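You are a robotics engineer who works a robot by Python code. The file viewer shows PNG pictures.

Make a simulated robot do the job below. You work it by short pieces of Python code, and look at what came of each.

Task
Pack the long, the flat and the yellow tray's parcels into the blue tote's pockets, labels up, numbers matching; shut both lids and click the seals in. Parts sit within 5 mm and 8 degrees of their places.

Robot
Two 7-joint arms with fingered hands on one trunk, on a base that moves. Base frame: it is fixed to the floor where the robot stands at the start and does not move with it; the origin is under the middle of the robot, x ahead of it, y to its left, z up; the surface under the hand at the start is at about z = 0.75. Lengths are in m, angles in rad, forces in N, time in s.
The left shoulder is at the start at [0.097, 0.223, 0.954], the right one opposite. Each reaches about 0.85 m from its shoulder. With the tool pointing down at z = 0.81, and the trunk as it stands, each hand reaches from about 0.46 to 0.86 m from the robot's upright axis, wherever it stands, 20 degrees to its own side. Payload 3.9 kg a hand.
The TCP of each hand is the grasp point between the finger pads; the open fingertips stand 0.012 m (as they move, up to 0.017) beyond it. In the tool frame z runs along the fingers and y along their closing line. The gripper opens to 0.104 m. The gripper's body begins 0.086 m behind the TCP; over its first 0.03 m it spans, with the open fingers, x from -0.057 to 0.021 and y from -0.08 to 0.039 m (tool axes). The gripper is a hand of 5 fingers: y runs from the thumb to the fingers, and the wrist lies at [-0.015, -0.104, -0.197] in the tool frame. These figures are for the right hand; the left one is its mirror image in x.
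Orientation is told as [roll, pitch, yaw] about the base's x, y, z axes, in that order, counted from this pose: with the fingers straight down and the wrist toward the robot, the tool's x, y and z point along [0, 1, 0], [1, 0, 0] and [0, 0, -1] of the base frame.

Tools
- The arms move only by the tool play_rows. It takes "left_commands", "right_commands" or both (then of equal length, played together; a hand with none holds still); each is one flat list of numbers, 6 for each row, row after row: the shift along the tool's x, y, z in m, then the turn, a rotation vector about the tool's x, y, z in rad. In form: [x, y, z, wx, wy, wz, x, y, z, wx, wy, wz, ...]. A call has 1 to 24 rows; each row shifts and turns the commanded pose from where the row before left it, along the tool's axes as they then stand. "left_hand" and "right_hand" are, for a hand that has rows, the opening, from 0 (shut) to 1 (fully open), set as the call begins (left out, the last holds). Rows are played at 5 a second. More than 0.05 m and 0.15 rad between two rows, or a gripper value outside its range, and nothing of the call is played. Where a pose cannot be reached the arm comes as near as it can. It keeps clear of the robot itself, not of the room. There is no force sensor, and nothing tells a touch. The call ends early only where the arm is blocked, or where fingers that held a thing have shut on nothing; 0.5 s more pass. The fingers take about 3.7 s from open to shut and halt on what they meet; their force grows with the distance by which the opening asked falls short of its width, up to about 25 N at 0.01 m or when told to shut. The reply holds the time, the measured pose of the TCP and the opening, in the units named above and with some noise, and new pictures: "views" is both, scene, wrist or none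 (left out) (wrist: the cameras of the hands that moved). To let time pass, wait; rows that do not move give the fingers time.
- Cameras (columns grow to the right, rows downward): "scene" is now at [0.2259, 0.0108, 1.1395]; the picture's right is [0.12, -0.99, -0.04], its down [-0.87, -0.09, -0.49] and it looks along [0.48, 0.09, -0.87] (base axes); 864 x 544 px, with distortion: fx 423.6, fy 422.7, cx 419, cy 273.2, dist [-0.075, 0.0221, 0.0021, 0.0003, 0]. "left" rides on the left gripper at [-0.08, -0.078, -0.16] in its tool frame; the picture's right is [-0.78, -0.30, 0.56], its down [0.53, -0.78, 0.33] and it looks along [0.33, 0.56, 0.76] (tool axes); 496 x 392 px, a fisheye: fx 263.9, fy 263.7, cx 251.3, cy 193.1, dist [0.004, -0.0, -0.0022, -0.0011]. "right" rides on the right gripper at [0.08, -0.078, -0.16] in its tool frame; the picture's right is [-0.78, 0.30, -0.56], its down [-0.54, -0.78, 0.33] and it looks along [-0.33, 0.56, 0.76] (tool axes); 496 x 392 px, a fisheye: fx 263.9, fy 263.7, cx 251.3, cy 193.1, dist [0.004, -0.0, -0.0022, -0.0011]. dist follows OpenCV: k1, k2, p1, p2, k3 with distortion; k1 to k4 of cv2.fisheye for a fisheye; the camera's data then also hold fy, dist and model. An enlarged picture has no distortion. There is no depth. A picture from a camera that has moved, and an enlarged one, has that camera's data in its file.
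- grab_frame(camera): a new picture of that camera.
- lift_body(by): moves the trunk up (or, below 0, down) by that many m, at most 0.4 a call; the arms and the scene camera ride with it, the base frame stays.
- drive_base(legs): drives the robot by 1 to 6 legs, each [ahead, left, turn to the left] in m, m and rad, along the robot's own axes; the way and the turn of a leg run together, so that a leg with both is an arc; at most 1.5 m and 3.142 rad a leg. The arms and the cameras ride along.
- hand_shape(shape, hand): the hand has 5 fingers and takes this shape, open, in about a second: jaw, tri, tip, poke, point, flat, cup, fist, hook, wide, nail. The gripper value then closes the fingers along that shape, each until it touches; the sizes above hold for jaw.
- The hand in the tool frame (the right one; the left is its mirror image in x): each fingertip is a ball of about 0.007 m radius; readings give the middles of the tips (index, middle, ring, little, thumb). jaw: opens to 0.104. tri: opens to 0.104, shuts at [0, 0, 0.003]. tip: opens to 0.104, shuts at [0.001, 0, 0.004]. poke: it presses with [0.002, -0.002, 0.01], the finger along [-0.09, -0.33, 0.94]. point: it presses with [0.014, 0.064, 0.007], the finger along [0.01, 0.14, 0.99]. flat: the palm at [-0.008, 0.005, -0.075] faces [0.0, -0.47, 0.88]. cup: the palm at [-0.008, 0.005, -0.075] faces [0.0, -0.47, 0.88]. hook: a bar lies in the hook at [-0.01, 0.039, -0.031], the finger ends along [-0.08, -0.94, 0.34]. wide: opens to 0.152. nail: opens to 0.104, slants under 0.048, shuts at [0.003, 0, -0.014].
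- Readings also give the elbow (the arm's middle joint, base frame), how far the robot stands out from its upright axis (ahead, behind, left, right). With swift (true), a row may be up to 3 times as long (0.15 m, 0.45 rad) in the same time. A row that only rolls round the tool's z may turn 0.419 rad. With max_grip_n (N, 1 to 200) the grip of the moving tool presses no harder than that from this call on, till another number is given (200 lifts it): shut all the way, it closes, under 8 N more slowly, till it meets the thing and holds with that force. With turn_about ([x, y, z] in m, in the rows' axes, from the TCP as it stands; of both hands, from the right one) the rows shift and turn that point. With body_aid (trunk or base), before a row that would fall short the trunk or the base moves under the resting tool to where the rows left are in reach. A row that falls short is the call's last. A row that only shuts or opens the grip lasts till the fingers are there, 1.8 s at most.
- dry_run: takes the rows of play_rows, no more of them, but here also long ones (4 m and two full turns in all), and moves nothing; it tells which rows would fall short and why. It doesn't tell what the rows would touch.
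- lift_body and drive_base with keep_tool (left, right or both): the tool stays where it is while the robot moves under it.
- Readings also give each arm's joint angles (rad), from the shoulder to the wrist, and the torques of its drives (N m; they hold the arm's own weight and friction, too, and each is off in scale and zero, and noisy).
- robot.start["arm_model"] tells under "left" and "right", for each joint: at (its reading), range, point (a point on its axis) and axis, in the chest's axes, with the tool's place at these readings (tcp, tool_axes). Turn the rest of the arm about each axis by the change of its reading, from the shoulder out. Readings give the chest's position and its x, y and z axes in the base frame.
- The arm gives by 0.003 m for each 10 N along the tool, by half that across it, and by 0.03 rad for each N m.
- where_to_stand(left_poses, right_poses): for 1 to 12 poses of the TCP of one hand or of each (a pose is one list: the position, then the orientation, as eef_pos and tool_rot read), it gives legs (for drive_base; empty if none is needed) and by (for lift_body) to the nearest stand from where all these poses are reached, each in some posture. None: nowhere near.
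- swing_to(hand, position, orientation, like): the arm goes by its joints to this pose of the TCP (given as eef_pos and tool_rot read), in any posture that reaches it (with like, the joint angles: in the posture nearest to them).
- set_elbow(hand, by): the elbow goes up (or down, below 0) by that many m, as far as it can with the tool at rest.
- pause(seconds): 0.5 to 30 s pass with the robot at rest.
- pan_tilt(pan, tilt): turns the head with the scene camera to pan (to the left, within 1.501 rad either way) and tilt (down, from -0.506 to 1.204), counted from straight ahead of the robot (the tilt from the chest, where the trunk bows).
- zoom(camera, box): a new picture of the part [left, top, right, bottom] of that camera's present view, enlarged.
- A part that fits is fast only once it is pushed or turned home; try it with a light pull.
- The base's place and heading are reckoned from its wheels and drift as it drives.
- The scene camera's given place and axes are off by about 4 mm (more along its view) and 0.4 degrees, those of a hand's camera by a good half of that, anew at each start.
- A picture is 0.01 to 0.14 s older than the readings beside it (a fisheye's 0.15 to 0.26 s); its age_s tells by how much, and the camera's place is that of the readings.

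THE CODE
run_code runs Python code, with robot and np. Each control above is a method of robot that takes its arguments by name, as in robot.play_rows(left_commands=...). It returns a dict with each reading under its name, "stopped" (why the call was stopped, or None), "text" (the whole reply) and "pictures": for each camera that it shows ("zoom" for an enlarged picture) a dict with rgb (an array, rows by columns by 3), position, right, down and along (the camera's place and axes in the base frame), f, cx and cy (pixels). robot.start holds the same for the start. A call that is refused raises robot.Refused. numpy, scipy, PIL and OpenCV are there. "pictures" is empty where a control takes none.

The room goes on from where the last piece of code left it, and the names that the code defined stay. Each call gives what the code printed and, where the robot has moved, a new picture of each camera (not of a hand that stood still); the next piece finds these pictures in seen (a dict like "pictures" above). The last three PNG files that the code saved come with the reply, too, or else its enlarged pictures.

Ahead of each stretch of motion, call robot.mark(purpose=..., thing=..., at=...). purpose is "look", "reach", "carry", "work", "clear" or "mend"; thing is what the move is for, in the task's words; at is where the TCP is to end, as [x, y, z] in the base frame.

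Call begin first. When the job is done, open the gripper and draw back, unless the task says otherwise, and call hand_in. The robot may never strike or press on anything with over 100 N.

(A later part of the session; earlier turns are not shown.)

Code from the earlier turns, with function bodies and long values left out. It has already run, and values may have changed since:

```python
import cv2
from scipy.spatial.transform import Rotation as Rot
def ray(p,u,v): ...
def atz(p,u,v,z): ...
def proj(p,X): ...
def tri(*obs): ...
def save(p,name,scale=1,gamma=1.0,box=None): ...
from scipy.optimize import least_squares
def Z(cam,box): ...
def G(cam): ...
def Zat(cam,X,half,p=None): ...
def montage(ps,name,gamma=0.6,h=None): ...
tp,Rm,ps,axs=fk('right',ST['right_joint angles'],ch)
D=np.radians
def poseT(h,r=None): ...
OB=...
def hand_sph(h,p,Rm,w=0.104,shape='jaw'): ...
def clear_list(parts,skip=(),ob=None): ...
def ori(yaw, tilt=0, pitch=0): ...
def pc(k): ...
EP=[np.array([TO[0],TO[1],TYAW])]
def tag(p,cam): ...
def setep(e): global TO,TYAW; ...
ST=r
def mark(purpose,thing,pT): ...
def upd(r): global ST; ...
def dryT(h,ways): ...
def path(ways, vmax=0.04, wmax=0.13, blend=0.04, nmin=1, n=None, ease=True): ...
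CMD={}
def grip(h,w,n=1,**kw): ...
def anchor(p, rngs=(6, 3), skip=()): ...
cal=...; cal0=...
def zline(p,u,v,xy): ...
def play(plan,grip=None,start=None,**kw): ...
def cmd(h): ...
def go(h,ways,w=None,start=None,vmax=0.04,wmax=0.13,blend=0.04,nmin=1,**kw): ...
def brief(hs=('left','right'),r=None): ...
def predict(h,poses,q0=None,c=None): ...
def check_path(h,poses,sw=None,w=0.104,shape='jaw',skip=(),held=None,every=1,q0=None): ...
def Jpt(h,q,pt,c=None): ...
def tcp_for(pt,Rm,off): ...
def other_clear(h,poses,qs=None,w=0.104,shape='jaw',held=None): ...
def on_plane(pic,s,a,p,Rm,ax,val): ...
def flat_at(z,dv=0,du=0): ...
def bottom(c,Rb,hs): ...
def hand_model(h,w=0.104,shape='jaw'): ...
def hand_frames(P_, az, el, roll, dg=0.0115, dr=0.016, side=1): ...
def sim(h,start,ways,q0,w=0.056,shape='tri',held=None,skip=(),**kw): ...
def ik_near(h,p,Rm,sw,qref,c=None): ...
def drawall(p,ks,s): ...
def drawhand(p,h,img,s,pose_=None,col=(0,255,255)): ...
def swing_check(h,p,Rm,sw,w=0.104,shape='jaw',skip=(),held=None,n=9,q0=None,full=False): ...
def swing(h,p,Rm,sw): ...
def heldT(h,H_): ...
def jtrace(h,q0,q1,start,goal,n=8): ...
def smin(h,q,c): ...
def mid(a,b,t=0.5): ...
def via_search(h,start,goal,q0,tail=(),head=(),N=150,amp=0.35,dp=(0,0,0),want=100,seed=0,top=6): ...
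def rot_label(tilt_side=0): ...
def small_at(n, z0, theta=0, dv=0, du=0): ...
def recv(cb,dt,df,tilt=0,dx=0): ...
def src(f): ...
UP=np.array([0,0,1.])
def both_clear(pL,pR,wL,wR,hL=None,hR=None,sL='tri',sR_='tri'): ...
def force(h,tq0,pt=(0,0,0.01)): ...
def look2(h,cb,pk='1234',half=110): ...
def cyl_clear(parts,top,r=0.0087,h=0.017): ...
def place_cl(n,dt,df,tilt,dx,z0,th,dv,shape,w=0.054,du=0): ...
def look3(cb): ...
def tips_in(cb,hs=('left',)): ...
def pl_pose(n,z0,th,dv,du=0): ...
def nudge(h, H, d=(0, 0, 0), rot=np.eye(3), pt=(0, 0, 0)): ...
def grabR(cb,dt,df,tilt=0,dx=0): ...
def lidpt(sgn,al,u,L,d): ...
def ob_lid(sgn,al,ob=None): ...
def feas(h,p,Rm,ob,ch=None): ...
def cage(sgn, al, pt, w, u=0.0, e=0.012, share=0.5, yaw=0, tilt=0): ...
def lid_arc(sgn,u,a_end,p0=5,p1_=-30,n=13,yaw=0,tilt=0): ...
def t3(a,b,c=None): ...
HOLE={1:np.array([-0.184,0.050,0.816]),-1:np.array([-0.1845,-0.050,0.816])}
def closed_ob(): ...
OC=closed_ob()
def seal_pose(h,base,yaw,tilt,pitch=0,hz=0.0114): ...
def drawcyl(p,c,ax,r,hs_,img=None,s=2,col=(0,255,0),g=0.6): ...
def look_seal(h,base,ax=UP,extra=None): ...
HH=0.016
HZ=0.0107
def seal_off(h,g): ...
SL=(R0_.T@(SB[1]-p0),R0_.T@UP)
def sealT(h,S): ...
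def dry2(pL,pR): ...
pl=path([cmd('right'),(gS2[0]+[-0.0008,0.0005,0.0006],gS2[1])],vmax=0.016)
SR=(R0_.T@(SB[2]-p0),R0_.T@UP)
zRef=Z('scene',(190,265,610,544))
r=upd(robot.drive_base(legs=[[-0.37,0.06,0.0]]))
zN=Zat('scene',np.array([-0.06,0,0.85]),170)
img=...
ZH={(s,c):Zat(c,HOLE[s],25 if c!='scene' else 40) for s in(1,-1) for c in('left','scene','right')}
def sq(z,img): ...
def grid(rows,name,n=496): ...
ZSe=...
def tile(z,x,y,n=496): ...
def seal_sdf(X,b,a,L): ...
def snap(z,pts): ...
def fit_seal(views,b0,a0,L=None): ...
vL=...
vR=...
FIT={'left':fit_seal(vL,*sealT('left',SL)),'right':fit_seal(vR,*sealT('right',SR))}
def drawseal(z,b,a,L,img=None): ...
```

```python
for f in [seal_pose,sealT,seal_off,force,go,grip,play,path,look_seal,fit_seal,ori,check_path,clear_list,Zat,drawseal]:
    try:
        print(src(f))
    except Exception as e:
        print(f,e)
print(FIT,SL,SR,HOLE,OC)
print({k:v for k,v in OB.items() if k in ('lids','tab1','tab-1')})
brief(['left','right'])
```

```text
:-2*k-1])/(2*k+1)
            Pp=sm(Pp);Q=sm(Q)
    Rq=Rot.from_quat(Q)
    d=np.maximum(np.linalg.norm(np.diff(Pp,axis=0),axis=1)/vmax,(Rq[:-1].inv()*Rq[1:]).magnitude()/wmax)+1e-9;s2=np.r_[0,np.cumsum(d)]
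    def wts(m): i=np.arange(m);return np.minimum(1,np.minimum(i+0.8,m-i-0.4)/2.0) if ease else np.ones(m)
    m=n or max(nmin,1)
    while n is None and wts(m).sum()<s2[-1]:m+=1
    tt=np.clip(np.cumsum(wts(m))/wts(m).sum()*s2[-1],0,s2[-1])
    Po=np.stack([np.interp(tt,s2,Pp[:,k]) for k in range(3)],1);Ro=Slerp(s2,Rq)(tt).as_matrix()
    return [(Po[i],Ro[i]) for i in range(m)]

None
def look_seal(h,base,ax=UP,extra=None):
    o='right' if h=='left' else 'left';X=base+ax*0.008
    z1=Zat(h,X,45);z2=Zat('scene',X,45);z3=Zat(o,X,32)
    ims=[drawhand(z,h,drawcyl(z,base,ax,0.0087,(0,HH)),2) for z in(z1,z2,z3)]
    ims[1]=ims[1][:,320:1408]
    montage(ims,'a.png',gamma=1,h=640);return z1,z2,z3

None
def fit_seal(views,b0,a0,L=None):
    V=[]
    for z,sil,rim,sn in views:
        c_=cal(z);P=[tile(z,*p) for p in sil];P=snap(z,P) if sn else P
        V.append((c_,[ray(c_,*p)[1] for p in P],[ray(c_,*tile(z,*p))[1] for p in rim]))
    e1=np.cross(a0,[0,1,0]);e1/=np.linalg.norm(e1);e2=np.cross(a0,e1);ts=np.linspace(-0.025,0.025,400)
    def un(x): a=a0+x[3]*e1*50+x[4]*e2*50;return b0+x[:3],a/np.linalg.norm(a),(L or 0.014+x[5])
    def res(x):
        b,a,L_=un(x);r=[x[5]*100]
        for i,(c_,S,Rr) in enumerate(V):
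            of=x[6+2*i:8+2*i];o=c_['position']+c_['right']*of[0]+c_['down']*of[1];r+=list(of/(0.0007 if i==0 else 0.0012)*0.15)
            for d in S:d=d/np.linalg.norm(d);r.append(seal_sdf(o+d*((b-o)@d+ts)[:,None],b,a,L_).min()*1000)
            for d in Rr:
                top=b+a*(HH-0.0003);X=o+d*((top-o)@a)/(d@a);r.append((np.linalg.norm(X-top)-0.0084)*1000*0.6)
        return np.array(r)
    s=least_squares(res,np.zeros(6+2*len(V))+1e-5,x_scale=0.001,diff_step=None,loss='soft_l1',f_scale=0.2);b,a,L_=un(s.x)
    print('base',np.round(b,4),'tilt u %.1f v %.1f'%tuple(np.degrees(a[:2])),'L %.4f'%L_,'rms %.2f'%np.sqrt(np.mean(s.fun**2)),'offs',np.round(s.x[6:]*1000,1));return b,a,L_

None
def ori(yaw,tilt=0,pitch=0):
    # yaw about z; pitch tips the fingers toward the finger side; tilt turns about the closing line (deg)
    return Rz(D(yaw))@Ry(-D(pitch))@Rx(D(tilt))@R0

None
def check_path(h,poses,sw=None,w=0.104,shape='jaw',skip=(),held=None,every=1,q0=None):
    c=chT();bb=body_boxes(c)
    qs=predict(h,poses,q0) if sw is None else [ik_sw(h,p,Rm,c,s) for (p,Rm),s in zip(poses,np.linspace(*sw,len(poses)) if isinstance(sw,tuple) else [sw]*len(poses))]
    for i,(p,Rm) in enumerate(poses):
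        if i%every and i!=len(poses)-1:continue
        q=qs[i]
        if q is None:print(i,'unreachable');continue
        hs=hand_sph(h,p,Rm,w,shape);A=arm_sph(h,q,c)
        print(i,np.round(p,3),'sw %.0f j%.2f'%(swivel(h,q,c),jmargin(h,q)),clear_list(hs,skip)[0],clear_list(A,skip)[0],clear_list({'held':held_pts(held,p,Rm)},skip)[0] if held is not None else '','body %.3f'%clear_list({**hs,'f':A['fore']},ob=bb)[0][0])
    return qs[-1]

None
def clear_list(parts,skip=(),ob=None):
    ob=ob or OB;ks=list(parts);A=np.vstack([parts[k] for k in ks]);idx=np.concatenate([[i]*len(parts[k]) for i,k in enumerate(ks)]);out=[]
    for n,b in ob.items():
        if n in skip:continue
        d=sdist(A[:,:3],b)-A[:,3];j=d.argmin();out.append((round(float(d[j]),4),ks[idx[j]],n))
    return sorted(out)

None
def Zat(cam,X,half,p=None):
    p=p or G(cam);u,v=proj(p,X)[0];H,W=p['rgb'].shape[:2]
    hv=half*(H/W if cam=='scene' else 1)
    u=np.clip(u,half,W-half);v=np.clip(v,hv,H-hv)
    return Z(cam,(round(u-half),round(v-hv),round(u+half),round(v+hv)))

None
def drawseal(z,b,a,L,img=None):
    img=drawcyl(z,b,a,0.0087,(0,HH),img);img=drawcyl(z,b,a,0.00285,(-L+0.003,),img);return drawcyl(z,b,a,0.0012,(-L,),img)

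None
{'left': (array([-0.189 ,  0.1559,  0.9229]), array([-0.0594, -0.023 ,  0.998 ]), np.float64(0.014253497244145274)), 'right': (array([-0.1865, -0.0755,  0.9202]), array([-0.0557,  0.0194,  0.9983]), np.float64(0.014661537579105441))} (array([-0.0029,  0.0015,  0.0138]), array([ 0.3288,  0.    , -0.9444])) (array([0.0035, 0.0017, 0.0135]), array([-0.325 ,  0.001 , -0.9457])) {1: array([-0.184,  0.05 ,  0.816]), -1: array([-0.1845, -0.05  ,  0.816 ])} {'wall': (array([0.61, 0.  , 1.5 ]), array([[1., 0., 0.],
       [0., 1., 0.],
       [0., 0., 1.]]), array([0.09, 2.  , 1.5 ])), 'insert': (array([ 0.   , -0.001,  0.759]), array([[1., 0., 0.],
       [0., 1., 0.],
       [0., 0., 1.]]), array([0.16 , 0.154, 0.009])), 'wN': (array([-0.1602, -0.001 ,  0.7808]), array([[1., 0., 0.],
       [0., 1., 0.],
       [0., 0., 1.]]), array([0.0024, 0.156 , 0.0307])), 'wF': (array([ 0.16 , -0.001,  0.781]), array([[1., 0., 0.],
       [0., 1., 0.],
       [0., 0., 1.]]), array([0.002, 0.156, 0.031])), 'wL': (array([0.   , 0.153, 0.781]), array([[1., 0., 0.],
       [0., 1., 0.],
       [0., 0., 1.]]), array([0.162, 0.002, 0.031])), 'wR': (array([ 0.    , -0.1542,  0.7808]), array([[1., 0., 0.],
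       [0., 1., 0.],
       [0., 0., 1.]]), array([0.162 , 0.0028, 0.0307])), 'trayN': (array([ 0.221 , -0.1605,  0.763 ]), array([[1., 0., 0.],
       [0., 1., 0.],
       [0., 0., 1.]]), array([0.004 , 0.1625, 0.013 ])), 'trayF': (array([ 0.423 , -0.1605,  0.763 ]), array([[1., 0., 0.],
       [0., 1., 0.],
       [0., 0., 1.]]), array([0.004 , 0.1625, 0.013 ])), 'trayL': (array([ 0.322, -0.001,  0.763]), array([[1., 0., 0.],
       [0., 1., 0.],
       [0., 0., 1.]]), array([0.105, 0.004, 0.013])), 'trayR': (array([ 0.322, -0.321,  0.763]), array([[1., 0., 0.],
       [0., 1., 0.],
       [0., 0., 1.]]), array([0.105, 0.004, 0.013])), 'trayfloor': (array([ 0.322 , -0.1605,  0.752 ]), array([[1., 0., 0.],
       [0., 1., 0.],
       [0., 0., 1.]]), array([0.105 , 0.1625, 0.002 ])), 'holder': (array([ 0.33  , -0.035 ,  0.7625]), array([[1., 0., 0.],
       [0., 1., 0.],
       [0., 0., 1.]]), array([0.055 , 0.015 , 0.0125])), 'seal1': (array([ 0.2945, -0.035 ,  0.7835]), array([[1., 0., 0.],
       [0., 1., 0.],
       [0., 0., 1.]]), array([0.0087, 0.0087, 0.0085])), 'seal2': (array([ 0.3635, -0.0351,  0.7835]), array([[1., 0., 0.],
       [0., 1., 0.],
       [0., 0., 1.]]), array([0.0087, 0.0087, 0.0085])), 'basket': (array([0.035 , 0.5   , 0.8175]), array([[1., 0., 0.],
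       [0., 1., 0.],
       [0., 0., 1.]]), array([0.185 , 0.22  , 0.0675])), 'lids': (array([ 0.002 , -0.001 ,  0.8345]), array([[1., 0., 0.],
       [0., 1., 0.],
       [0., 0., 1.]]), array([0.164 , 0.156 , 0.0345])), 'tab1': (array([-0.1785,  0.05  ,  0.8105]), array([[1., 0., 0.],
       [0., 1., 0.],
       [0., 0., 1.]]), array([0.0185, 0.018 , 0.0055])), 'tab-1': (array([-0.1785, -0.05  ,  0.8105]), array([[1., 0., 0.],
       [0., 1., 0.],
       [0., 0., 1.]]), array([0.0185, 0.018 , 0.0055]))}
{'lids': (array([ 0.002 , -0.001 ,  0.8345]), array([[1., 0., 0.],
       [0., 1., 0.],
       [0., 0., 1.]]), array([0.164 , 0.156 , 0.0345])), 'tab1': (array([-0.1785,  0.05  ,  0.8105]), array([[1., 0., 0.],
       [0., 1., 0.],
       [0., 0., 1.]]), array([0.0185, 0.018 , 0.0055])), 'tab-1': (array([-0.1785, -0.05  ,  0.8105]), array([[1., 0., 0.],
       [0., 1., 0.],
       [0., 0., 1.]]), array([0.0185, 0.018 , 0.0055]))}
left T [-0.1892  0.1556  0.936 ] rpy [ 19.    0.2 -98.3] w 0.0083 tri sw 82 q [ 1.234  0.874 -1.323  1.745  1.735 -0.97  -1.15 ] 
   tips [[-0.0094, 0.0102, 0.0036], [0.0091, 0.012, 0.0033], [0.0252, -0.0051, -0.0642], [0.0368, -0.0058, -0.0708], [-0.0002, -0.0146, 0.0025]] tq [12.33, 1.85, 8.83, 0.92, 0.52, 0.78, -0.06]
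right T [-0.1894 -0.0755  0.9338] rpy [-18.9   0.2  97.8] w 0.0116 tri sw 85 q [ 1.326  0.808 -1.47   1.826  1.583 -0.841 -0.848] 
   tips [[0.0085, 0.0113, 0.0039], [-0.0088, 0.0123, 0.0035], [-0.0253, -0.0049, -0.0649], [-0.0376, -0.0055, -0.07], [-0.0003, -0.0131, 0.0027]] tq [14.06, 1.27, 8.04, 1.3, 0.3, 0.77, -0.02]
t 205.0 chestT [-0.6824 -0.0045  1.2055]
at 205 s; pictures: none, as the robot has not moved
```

```python
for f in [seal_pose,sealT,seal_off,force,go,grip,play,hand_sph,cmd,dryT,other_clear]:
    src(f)
print(HX0,HX2,HH,HZ)
p=G('scene');save(p['rgb'],'a.png') if False else None
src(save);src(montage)
```

```text
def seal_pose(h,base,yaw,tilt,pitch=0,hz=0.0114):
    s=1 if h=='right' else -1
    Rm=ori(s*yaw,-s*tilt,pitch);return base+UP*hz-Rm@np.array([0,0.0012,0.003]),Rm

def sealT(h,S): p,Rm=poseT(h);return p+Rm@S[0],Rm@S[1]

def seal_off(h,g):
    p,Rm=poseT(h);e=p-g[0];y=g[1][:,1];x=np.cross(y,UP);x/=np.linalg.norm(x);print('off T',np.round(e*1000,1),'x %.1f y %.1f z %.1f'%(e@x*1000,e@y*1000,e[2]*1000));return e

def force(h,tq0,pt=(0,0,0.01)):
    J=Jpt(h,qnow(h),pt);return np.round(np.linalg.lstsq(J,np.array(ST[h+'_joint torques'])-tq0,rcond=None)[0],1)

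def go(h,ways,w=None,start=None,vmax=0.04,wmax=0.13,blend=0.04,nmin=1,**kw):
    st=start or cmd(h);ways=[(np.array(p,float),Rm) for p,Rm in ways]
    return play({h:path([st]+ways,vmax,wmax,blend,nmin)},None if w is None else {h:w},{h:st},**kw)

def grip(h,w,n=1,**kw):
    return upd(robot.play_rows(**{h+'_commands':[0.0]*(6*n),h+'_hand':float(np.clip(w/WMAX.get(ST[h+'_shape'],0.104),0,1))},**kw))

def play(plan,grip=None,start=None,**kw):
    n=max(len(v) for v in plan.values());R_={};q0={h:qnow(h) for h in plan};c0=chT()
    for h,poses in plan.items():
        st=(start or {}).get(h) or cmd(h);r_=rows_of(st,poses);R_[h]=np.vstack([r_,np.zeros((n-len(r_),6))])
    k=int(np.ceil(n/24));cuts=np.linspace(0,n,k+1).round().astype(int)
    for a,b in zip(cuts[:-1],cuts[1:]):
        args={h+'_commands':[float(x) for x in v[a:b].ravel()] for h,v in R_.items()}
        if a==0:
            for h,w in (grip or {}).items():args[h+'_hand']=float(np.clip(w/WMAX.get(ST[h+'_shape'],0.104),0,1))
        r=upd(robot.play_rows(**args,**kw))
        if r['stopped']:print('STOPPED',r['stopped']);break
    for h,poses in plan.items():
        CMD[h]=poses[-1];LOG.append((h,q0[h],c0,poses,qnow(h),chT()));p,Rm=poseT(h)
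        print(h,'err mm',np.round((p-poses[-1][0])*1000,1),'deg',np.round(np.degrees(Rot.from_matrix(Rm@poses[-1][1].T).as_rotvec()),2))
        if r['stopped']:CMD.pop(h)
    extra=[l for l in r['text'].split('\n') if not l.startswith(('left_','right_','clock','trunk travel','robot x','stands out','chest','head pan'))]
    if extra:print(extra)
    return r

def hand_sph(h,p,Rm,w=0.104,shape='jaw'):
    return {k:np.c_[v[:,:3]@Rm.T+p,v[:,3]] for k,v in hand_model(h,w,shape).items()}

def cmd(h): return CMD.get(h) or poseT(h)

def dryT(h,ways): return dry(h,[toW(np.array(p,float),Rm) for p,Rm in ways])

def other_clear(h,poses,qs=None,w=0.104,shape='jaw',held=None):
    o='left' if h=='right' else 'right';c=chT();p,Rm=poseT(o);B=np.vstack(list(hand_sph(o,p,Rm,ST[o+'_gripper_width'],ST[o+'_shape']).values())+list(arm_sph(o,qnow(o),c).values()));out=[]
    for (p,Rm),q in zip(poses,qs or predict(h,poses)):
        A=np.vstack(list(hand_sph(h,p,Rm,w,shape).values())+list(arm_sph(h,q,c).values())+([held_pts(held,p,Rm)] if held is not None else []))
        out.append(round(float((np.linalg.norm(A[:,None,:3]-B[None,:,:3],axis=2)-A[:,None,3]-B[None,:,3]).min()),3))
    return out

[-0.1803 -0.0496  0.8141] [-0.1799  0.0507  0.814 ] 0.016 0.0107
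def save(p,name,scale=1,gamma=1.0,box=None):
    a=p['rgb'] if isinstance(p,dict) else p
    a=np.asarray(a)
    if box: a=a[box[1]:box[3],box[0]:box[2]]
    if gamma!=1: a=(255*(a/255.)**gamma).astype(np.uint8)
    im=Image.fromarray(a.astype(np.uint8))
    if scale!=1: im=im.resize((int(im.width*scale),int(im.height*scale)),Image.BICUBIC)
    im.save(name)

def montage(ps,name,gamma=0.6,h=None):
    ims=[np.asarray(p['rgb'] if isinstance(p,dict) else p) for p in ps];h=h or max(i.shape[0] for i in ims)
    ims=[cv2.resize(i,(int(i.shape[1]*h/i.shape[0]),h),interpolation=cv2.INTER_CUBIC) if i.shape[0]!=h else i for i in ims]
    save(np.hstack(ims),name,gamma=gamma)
at 205 s; pictures: none, as the robot has not moved
```

```python
HOLE={1:HX2.copy(),-1:HX0.copy()}
OB['lids']=(np.array([0.006,-0.0005,0.8345]),np.eye(3),np.array([0.164,0.156,0.0345]))
OB['tab1']=(np.array([-0.1745,0.0505,0.8095]),np.eye(3),np.array([0.0185,0.018,0.0046]))
OB['tab-1']=(np.array([-0.1745,-0.0495,0.8095]),np.eye(3),np.array([0.0185,0.018,0.0046]))
for k in('wN','wF','wL','wR','insert'):
    c_,R_,h_=OB[k];OB[k]=(c_+np.array([0.004,0.0005,0]),R_,h_)
OB.pop('seal1',None);OB.pop('seal2',None)
for h in('left','right'):
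    p,Rm=poseT(h);b,a,L=FIT[h];S=(Rm.T@(b-p),Rm.T@a);print(h,S)
    if h=='left':SL=S
    else:SR=S
ps=G('scene');pl=G('left');pr=G('right')
save(ps,'a.png',scale=2)
montage([pl,pr],'b.png',gamma=1,h=784)
```

```text
Traceback (most recent call last):
  File "code180", line 7, in <module>
    c_,R_,h_=OB[k];OB[k]=(c_+np.array([0.004,0.0005,0]),R_,h_)
             ~~^^^
KeyError: 'wN'
at 205 s; pictures: none, as the robot has not moved
```

```python
print(list(OB))
OB.pop('seal1',None);OB.pop('seal2',None)
for h in('left','right'):
    p,Rm=poseT(h);b,a,L=FIT[h];S=(Rm.T@(b-p),Rm.T@a);print(h,S)
    if h=='left':SL=S
    else:SR=S
ps=G('scene');pl=G('left');pr=G('right')
save(ps,'a.png',scale=2)
montage([pl,pr],'b.png',gamma=1,h=784)
```

```text
['table', 'wall', 'trayN', 'trayF', 'trayL', 'trayR', 'trayfloor', 'holder', 'basket', 'lids', 'tab1', 'tab-1']
left (array([-0.0041, -0.0003,  0.0125]), array([ 0.2719,  0.0283, -0.9619]))
right (array([ 0.0016, -0.0004,  0.0138]), array([-0.2738,  0.0237, -0.9615]))
at 205 s; pictures: a.png, b.png
```

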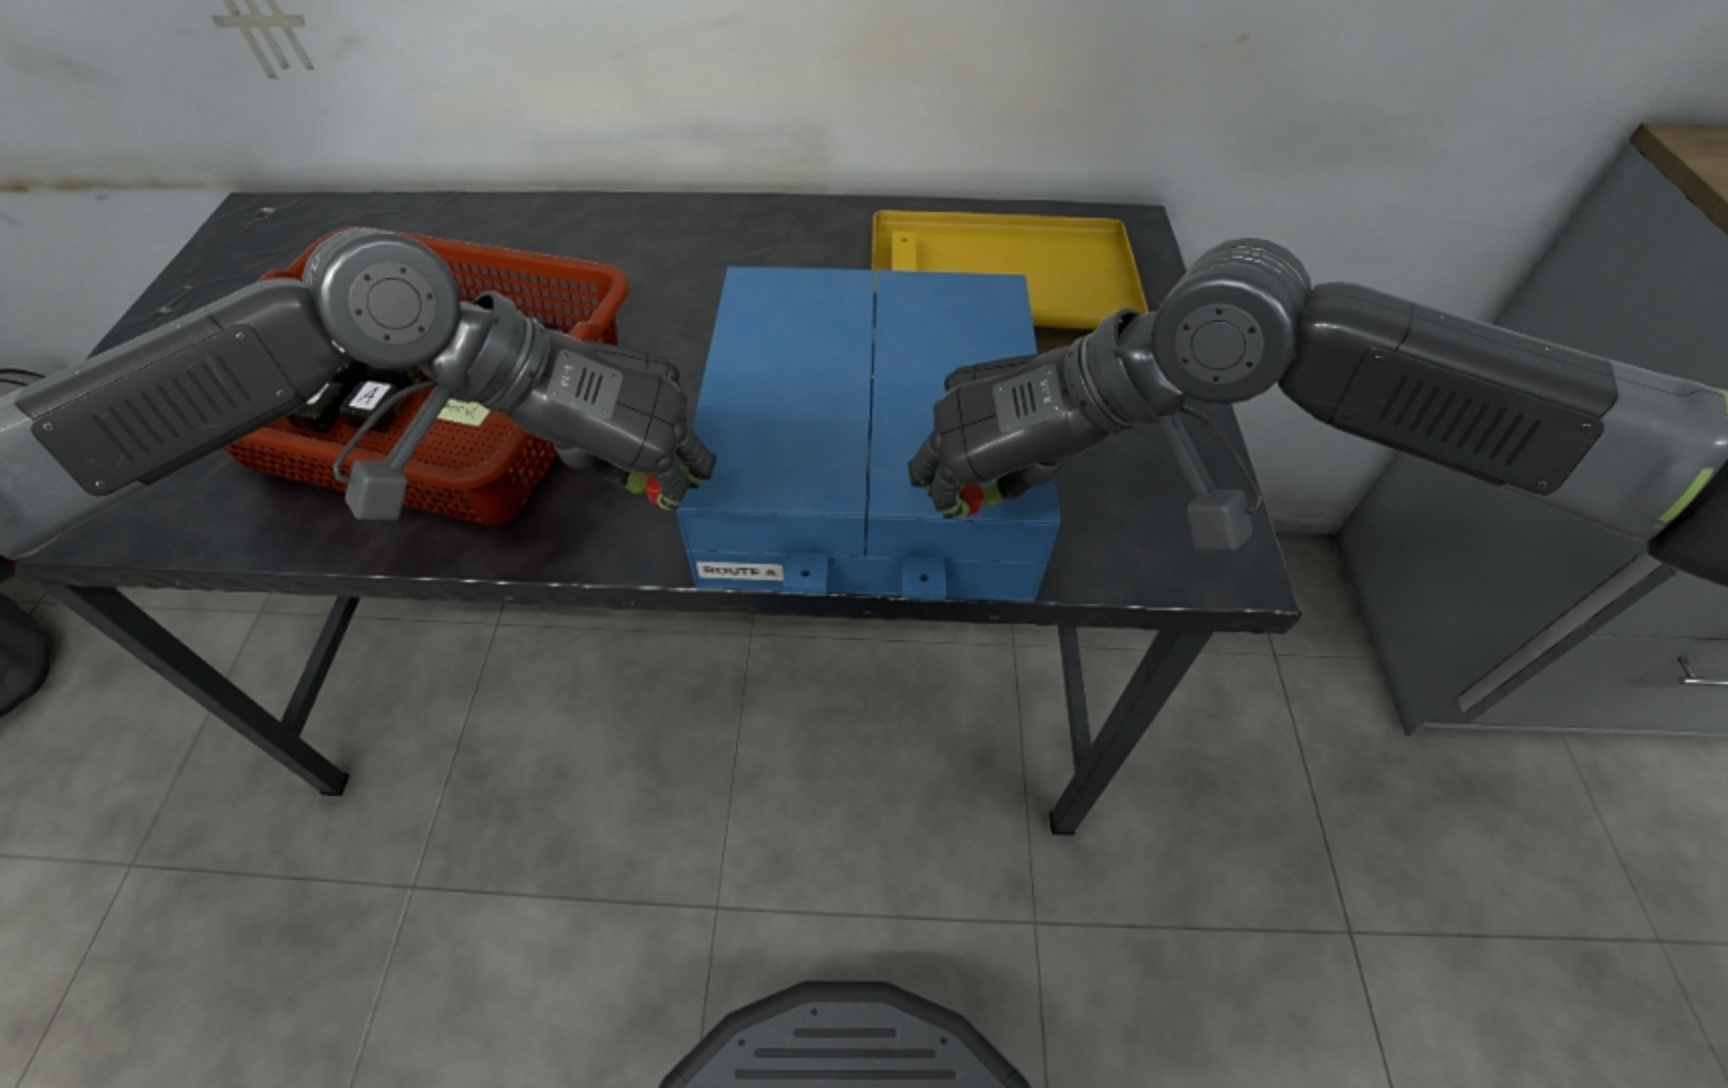

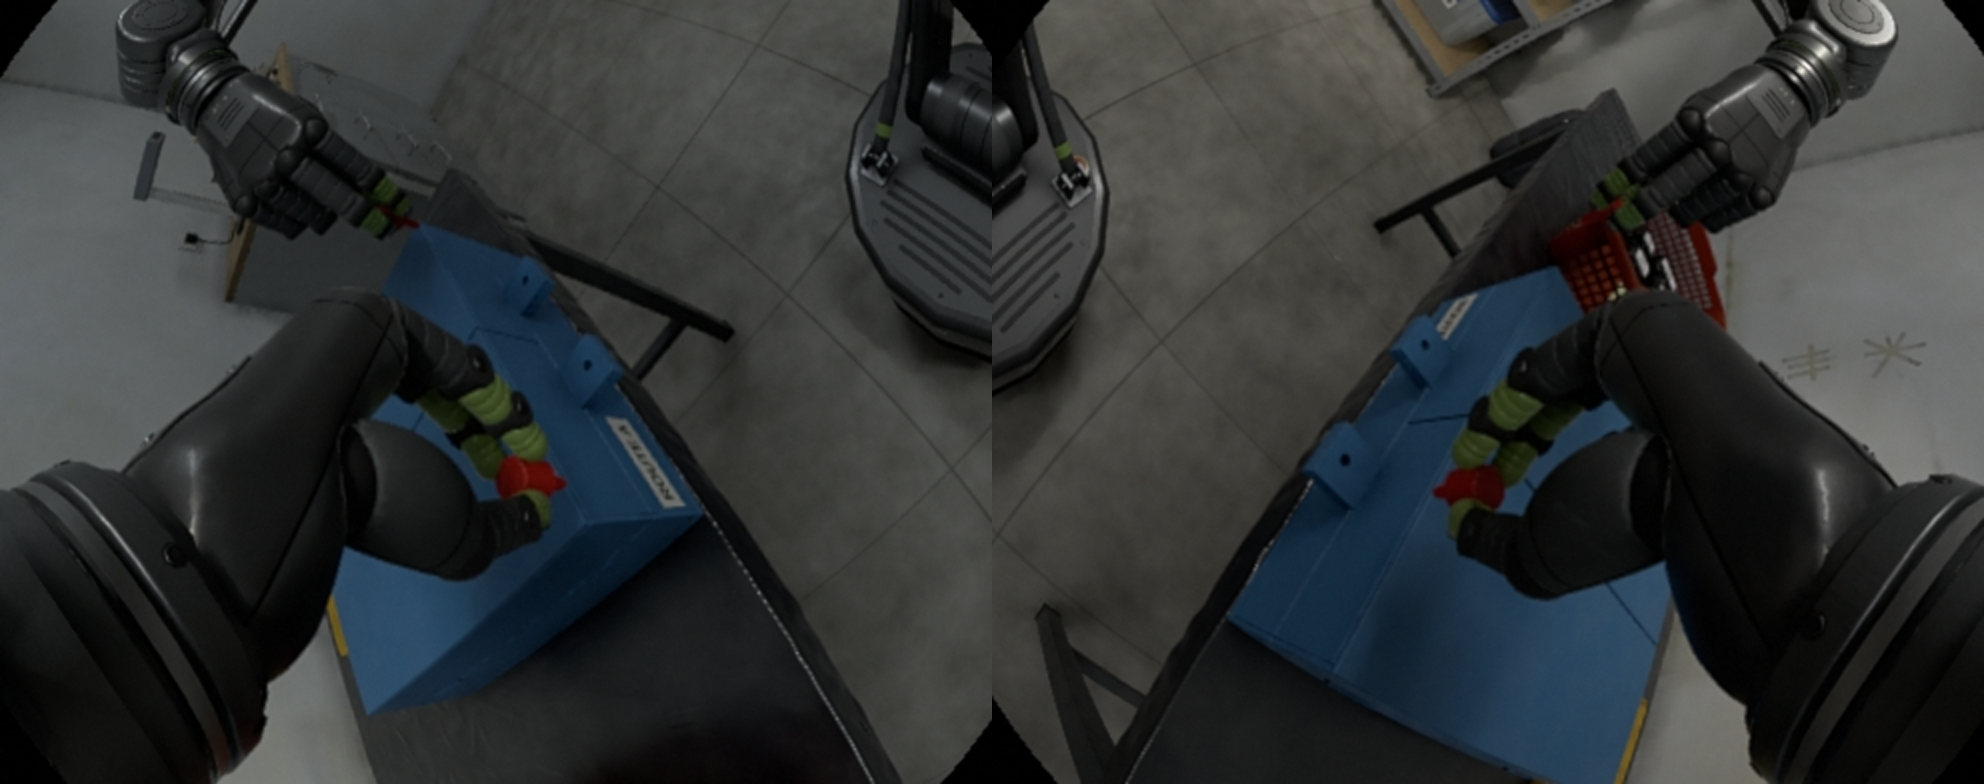

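```python
def pose_seal(h,base,yaw,tu=0,tv=0):
    S=SR if h=='right' else SL;s=1 if h=='right' else -1
    Rm=ori(s*yaw,-s*19);a=Rm@S[1];t=np.array([np.sin(D(tu)),np.sin(D(tv)),1.]);t/=np.linalg.norm(t)
    ax=np.cross(a,t);Rm=Rot.from_rotvec(ax/np.linalg.norm(ax)*np.arcsin(np.linalg.norm(ax))).as_matrix()@Rm
    return np.array(base)-Rm@S[0],Rm
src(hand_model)
for yaw in(90,98,105,112,120):
    for tu in(0,-1.5,-3):
        p,Rm=pose_seal('right',HOLE[-1],yaw,tu)
        print(yaw,tu,np.round(p,4),clear_list(hand_sph('right',p,Rm,0.012,'tri'))[:3])
```

```text
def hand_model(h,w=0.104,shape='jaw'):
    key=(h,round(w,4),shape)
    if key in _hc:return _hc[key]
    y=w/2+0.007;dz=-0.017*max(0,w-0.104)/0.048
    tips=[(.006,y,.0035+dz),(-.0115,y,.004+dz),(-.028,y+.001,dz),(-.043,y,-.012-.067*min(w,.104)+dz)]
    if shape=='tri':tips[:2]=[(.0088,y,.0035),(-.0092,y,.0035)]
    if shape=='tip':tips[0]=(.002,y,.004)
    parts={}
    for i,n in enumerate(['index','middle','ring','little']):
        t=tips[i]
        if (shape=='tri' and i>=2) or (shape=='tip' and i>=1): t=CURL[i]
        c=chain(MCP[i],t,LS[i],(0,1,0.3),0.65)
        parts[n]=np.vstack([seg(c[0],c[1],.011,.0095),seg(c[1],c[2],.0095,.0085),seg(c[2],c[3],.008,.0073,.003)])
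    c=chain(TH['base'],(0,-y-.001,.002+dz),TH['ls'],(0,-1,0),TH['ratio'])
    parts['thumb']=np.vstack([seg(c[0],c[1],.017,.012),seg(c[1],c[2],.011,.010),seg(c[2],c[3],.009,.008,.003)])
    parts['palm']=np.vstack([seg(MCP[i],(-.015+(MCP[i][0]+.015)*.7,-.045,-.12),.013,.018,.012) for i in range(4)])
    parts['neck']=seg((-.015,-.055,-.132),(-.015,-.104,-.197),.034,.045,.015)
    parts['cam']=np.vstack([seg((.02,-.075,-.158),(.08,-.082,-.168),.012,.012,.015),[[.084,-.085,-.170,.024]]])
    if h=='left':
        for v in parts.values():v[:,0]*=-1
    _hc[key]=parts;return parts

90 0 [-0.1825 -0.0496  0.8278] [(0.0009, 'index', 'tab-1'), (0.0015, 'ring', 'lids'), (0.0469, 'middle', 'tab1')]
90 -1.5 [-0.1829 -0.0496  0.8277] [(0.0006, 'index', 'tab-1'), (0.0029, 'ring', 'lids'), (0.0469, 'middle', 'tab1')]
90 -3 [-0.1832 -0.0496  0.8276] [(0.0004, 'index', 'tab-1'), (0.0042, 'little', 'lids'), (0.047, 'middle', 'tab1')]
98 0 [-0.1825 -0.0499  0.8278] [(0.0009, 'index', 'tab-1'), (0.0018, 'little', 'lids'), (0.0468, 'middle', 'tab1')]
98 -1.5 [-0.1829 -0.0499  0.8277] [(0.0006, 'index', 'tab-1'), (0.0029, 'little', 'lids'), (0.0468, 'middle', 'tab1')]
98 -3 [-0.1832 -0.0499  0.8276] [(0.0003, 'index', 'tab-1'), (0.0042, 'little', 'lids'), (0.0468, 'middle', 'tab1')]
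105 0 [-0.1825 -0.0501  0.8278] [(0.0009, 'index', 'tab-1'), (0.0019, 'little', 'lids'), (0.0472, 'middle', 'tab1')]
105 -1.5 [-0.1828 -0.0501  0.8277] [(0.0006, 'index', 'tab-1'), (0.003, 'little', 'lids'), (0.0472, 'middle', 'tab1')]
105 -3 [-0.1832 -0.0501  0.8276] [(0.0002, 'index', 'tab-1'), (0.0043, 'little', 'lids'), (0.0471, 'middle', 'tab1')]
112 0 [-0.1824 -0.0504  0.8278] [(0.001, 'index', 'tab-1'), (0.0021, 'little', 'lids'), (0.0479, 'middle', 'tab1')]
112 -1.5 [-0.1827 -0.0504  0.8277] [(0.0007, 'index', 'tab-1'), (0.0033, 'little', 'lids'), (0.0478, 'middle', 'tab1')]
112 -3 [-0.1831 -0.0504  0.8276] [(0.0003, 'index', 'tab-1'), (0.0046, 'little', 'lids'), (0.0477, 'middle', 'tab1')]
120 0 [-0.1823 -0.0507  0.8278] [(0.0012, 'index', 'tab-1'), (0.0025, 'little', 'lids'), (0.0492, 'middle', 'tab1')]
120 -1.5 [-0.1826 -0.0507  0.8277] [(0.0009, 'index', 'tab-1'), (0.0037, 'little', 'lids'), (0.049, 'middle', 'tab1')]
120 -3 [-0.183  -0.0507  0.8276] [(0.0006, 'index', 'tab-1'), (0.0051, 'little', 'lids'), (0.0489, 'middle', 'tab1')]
at 205 s; pictures: none, as the robot has not moved
```

```python
YAW=100
gpre=pose_seal('right',HOLE[-1]+UP*0.0195,YAW,-1)
gfin=pose_seal('right',HOLE[-1],YAW,-1)
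ways=[(gpre[0]+np.array([-0.002,0,0.04]),gpre[1]),gpre]
P=path([cmd('right')]+ways,0.025,0.13,0.03)
check_path('right',P+[gfin],None,0.012,'tri')
print(other_clear('right',P+[gfin],None,0.012,'tri'))
print(dryT('right',ways+[gfin]))
```

```text
0 [-0.189 -0.071  0.926] sw 85 j0.72 (0.0542, 'middle', 'lids') (0.2036, 'fore', 'lids')  body 0.239
1 [-0.187 -0.063  0.91 ] sw 85 j0.76 (0.0386, 'middle', 'lids') (0.1854, 'fore', 'lids')  body 0.244
2 [-0.185 -0.055  0.891] sw 85 j0.81 (0.0218, 'middle', 'lids') (0.1647, 'fore', 'lids')  body 0.248
3 [-0.184 -0.051  0.87 ] sw 85 j0.85 (0.0112, 'middle', 'lids') (0.1437, 'fore', 'lids')  body 0.252
4 [-0.183 -0.05   0.853] sw 85 j0.88 (0.0103, 'middle', 'lids') (0.1272, 'fore', 'lids')  body 0.253
5 [-0.183 -0.05   0.847] sw 85 j0.90 (0.01, 'middle', 'lids') (0.1211, 'fore', 'lids')  body 0.254
6 [-0.183 -0.05   0.828] sw 85 j0.93 (0.0007, 'index', 'tab-1') (0.1025, 'fore', 'lids')  body 0.256
[0.121, 0.114, 0.112, 0.116, 0.121, 0.123, 0.13]
every row is in reach
right fingertips at the last pose, as now bent (base frame): [[0.243, 0.114, 0.822], [0.259, 0.115, 0.827], [0.255, 0.096, 0.897], [0.265, 0.095, 0.905], [0.251, 0.089, 0.825]]
at 205 s; pictures: scene
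```

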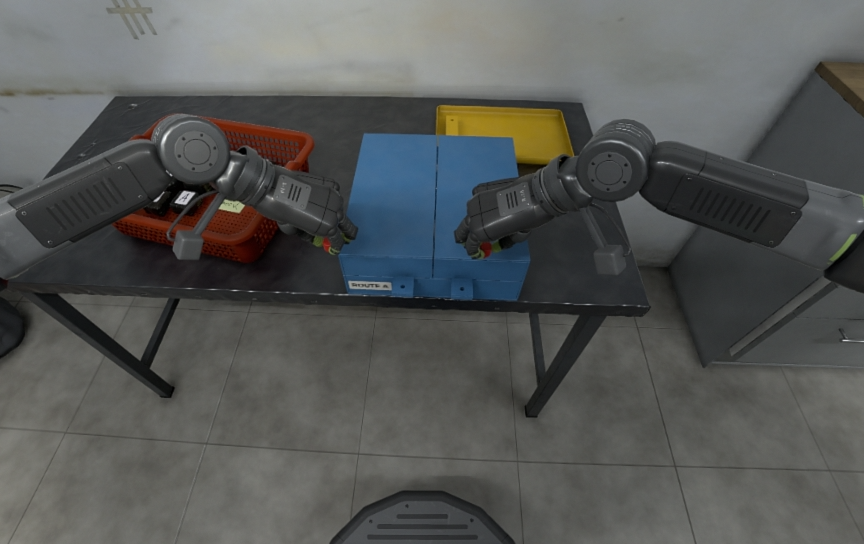

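```python
mark('carry','right seal',gfin[0])
r=go('right',ways,vmax=0.025,blend=0.03)
upd(robot.pause(seconds=0.5))
brief(['right'])
b,a=sealT('right',SR);print(b,np.degrees(a[:2]))
TQR=np.array(ST['right_joint torques'])
def look_ins(h,draw=True,name='a.png',hs=(45,36,24),X=None):
    o='right' if h=='left' else 'left';S=SR if h=='right' else SL;H=HOLE[-1 if h=='right' else 1]
    b,a=sealT(h,S);X=H+UP*0.008 if X is None else X
    zs=[Zat(h,X,hs[0]),Zat('scene',X,hs[1]),Zat(o,X,hs[2])]
    raw=[np.asarray(z['rgb']) for z in zs]
    ims=[drawcyl(z,H,UP,0.0039,(0,),drawseal(z,b,a,0.0145)) for z in zs]
    def cr(i): H_,W_=i.shape[:2];return i[:,(W_-H_)//2:(W_+H_)//2]
    f=lambda L:np.hstack([cv2.resize(cr(i),(660,660),interpolation=cv2.INTER_CUBIC) for i in L])
    save(np.vstack([(255*(f(raw)/255.)**0.6).astype(np.uint8),f(ims)]),name);return zs
zs=look_ins('right')
```

```text
right err mm [ 0.5 -0.2 -0.2] deg [-0.12 -0.22 -0.06]
["right joints allow a turn about the tool's z of: [2.967, -2.793]"]
right T [-0.1822 -0.0502  0.847 ] rpy [-17.1  -1.   99.9] w 0.012 tri sw 84 q [ 1.168  0.679 -1.491  1.63   1.583 -0.752 -1.012] 
   tips [[0.0092, 0.0106, 0.0035], [-0.0088, 0.0123, 0.0035], [-0.0253, -0.0049, -0.0649], [-0.0376, -0.0055, -0.07], [-0.0008, -0.0145, 0.002]] tq [14.95, 1.26, 7.57, 2.37, 0.26, 0.7, 0.06]
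t 207.1 chestT [-0.6822 -0.0043  1.2055]
[-0.1797 -0.0499  0.8333] [-1.217   0.1203]
at 207 s; pictures: scene, right, a.png
```

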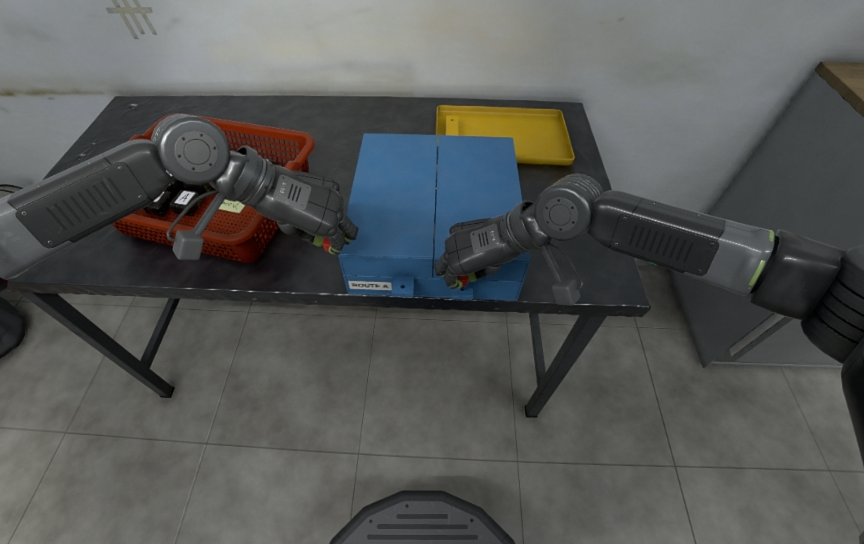

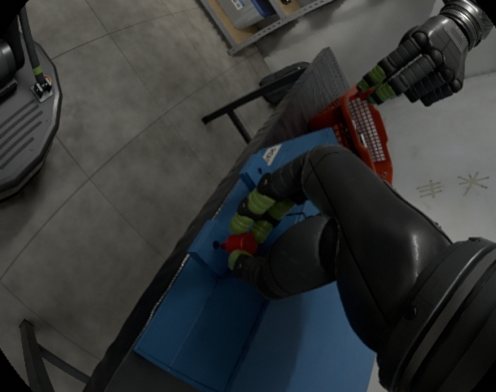

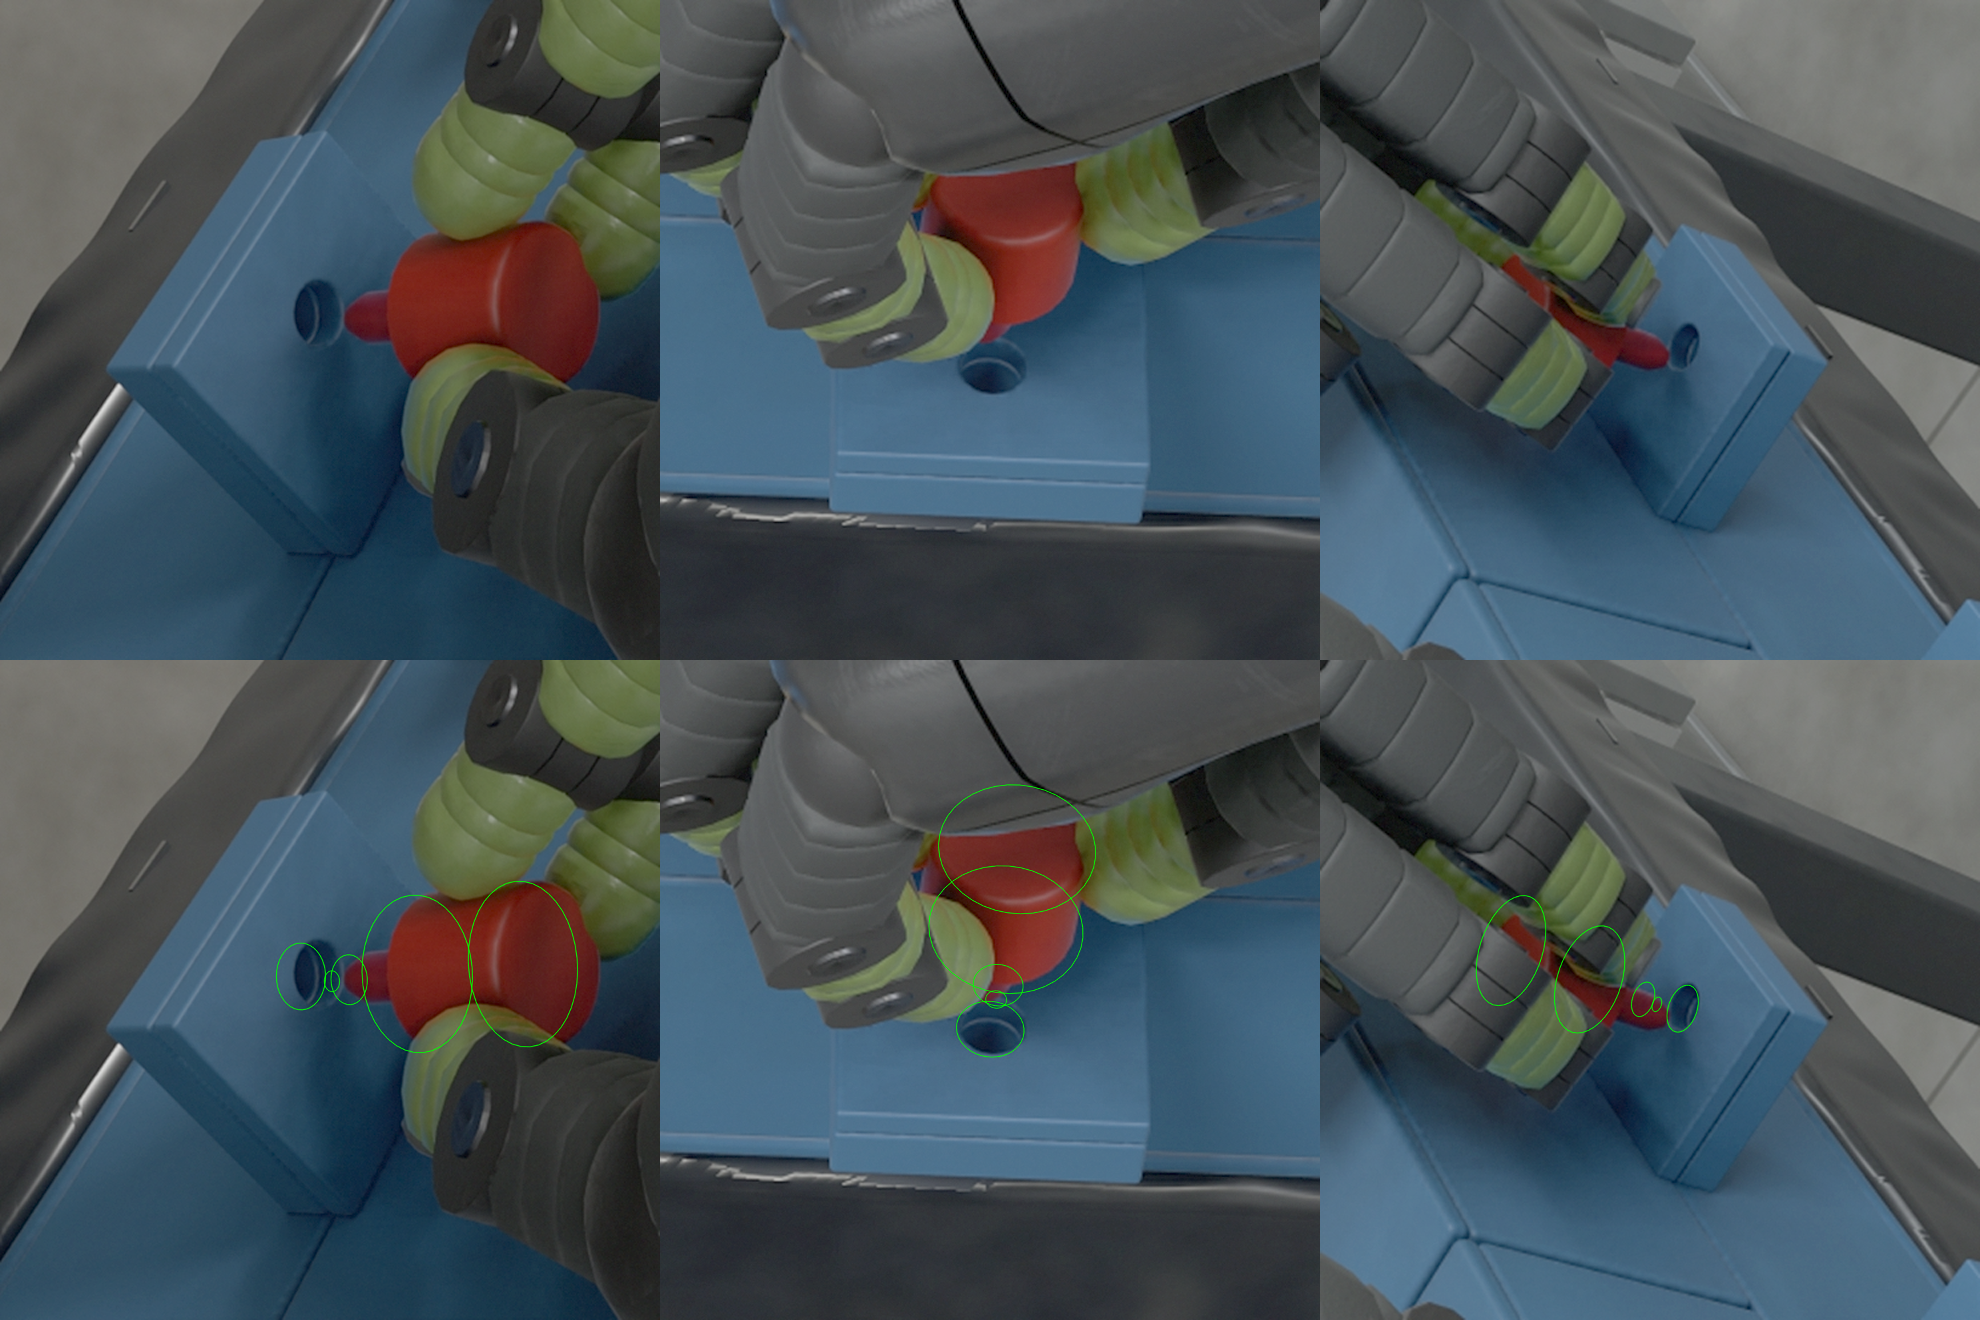

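```python
def t660(z,x,y):
    H_,W_=np.asarray(z['rgb']).shape[:2];x=x%660;y=y%660
    return (W_-H_)//2+(x+0.5)*H_/660-0.5,(y+0.5)*H_/660-0.5
def rel_off(zs,H,pairs,wts=None):
    def res(d):
        r=[]
        for i,(z,pr) in enumerate(zip(zs,pairs)):
            if pr is None:continue
            c_=cal(z);m=np.array(t660(z,*pr[1]))-np.array(t660(z,*pr[0]));e=proj(c_,H+d)[0]-proj(c_,H)[0]
            r+=list((e-m)*np.linalg.norm(H-c_['position'])/z['f']*1000*(wts[i] if wts else 1))
        return np.array(r)
    s=least_squares(res,np.array([0,0,0.004]),x_scale=0.001);print('d mm',np.round(s.x*1000,2),'res',np.round(s.fun,2));return s.x
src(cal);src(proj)
```

```text
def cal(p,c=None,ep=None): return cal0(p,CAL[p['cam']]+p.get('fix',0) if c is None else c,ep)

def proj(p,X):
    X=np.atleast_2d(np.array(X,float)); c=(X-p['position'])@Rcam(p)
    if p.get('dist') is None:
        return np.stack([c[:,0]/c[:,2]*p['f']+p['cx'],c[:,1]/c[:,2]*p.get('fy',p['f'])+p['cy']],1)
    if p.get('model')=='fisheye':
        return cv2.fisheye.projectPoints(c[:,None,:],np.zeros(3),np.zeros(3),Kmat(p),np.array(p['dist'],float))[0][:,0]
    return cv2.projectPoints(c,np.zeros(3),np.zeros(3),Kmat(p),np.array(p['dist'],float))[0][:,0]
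at 207 s; pictures: none, as the robot has not moved
```

```python
d=rel_off(zs,HOLE[-1],[((318,313),(351,319)),((992,366),(990,338)),((1685,346),(1664,358))],[1,0.5,1])
d=rel_off(zs,HOLE[-1],[((318,313),(351,319)),None,((1685,346),(1664,358))])
# head top centre
d=rel_off(zs,HOLE[-1],[((318,313),(546,303)),((992,366),(1006,181)),None])
zz=[Zat('right',HOLE[-1]+UP*0.004,42),Zat('scene',HOLE[-1]+UP*0.004,24),Zat('left',HOLE[-1]+UP*0.04,50)]
montage([zz[2]],'a.png',gamma=0.6,h=1000)
```

```text
d mm [2.58 0.85 3.02] res [ 0.02  0.13 -0.22 -0.32  0.17 -0.16]
d mm [2.64 0.94 3.06] res [ 0.13  0.09  0.14 -0.08]
d mm [ 2.04  1.   33.88] res [-0.13 -0.09  0.03 -0.17]
at 207 s; pictures: a.png
```

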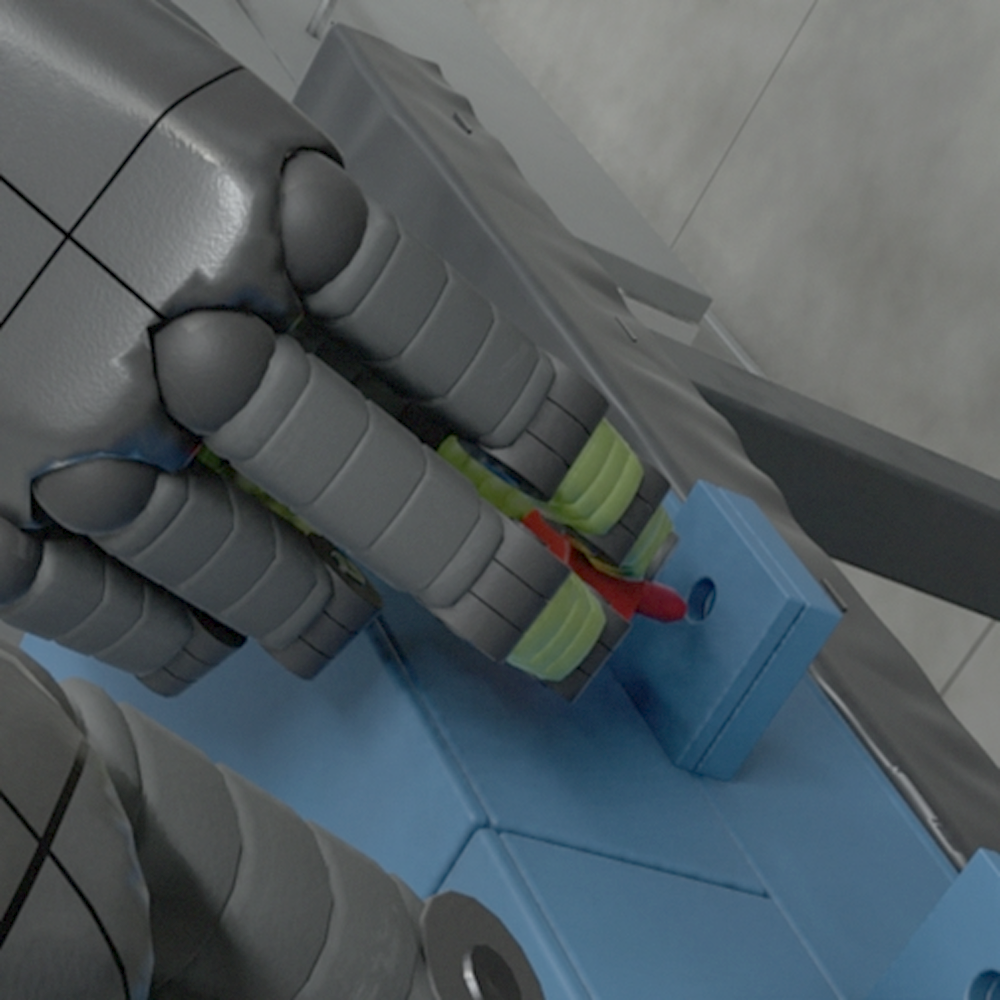

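```python
p,Rm=poseT('right');b=HOLE[-1]+np.array([2.3,0.95,17.9])/1000;SR=(Rm.T@(b-p),SR[1])
c0=cmd('right')
g1=(c0[0]+np.array([-0.0024,-0.0010,-0.001]),c0[1]);g2=(c0[0]+np.array([-0.0024,-0.0010,-0.0055]),c0[1])
r=play({'right':[g1,g2]})
upd(robot.pause(seconds=0.5))
b,a=sealT('right',SR);print(np.round((b-HOLE[-1])*1000,1),np.degrees(a[:2]),force('right',TQR))
zs=look_ins('right',hs=(42,30,22))
```

```text
right err mm [0.4 1.4 0.4] deg [-0.1  -0.33 -0.06]
["right joints allow a turn about the tool's z of: [2.967, -2.793]"]
[-0.4  1.6 12.8] [-1.217   0.1203] [ 0.6 -0.  -1.4]
at 208 s; pictures: scene, right, a.png
```

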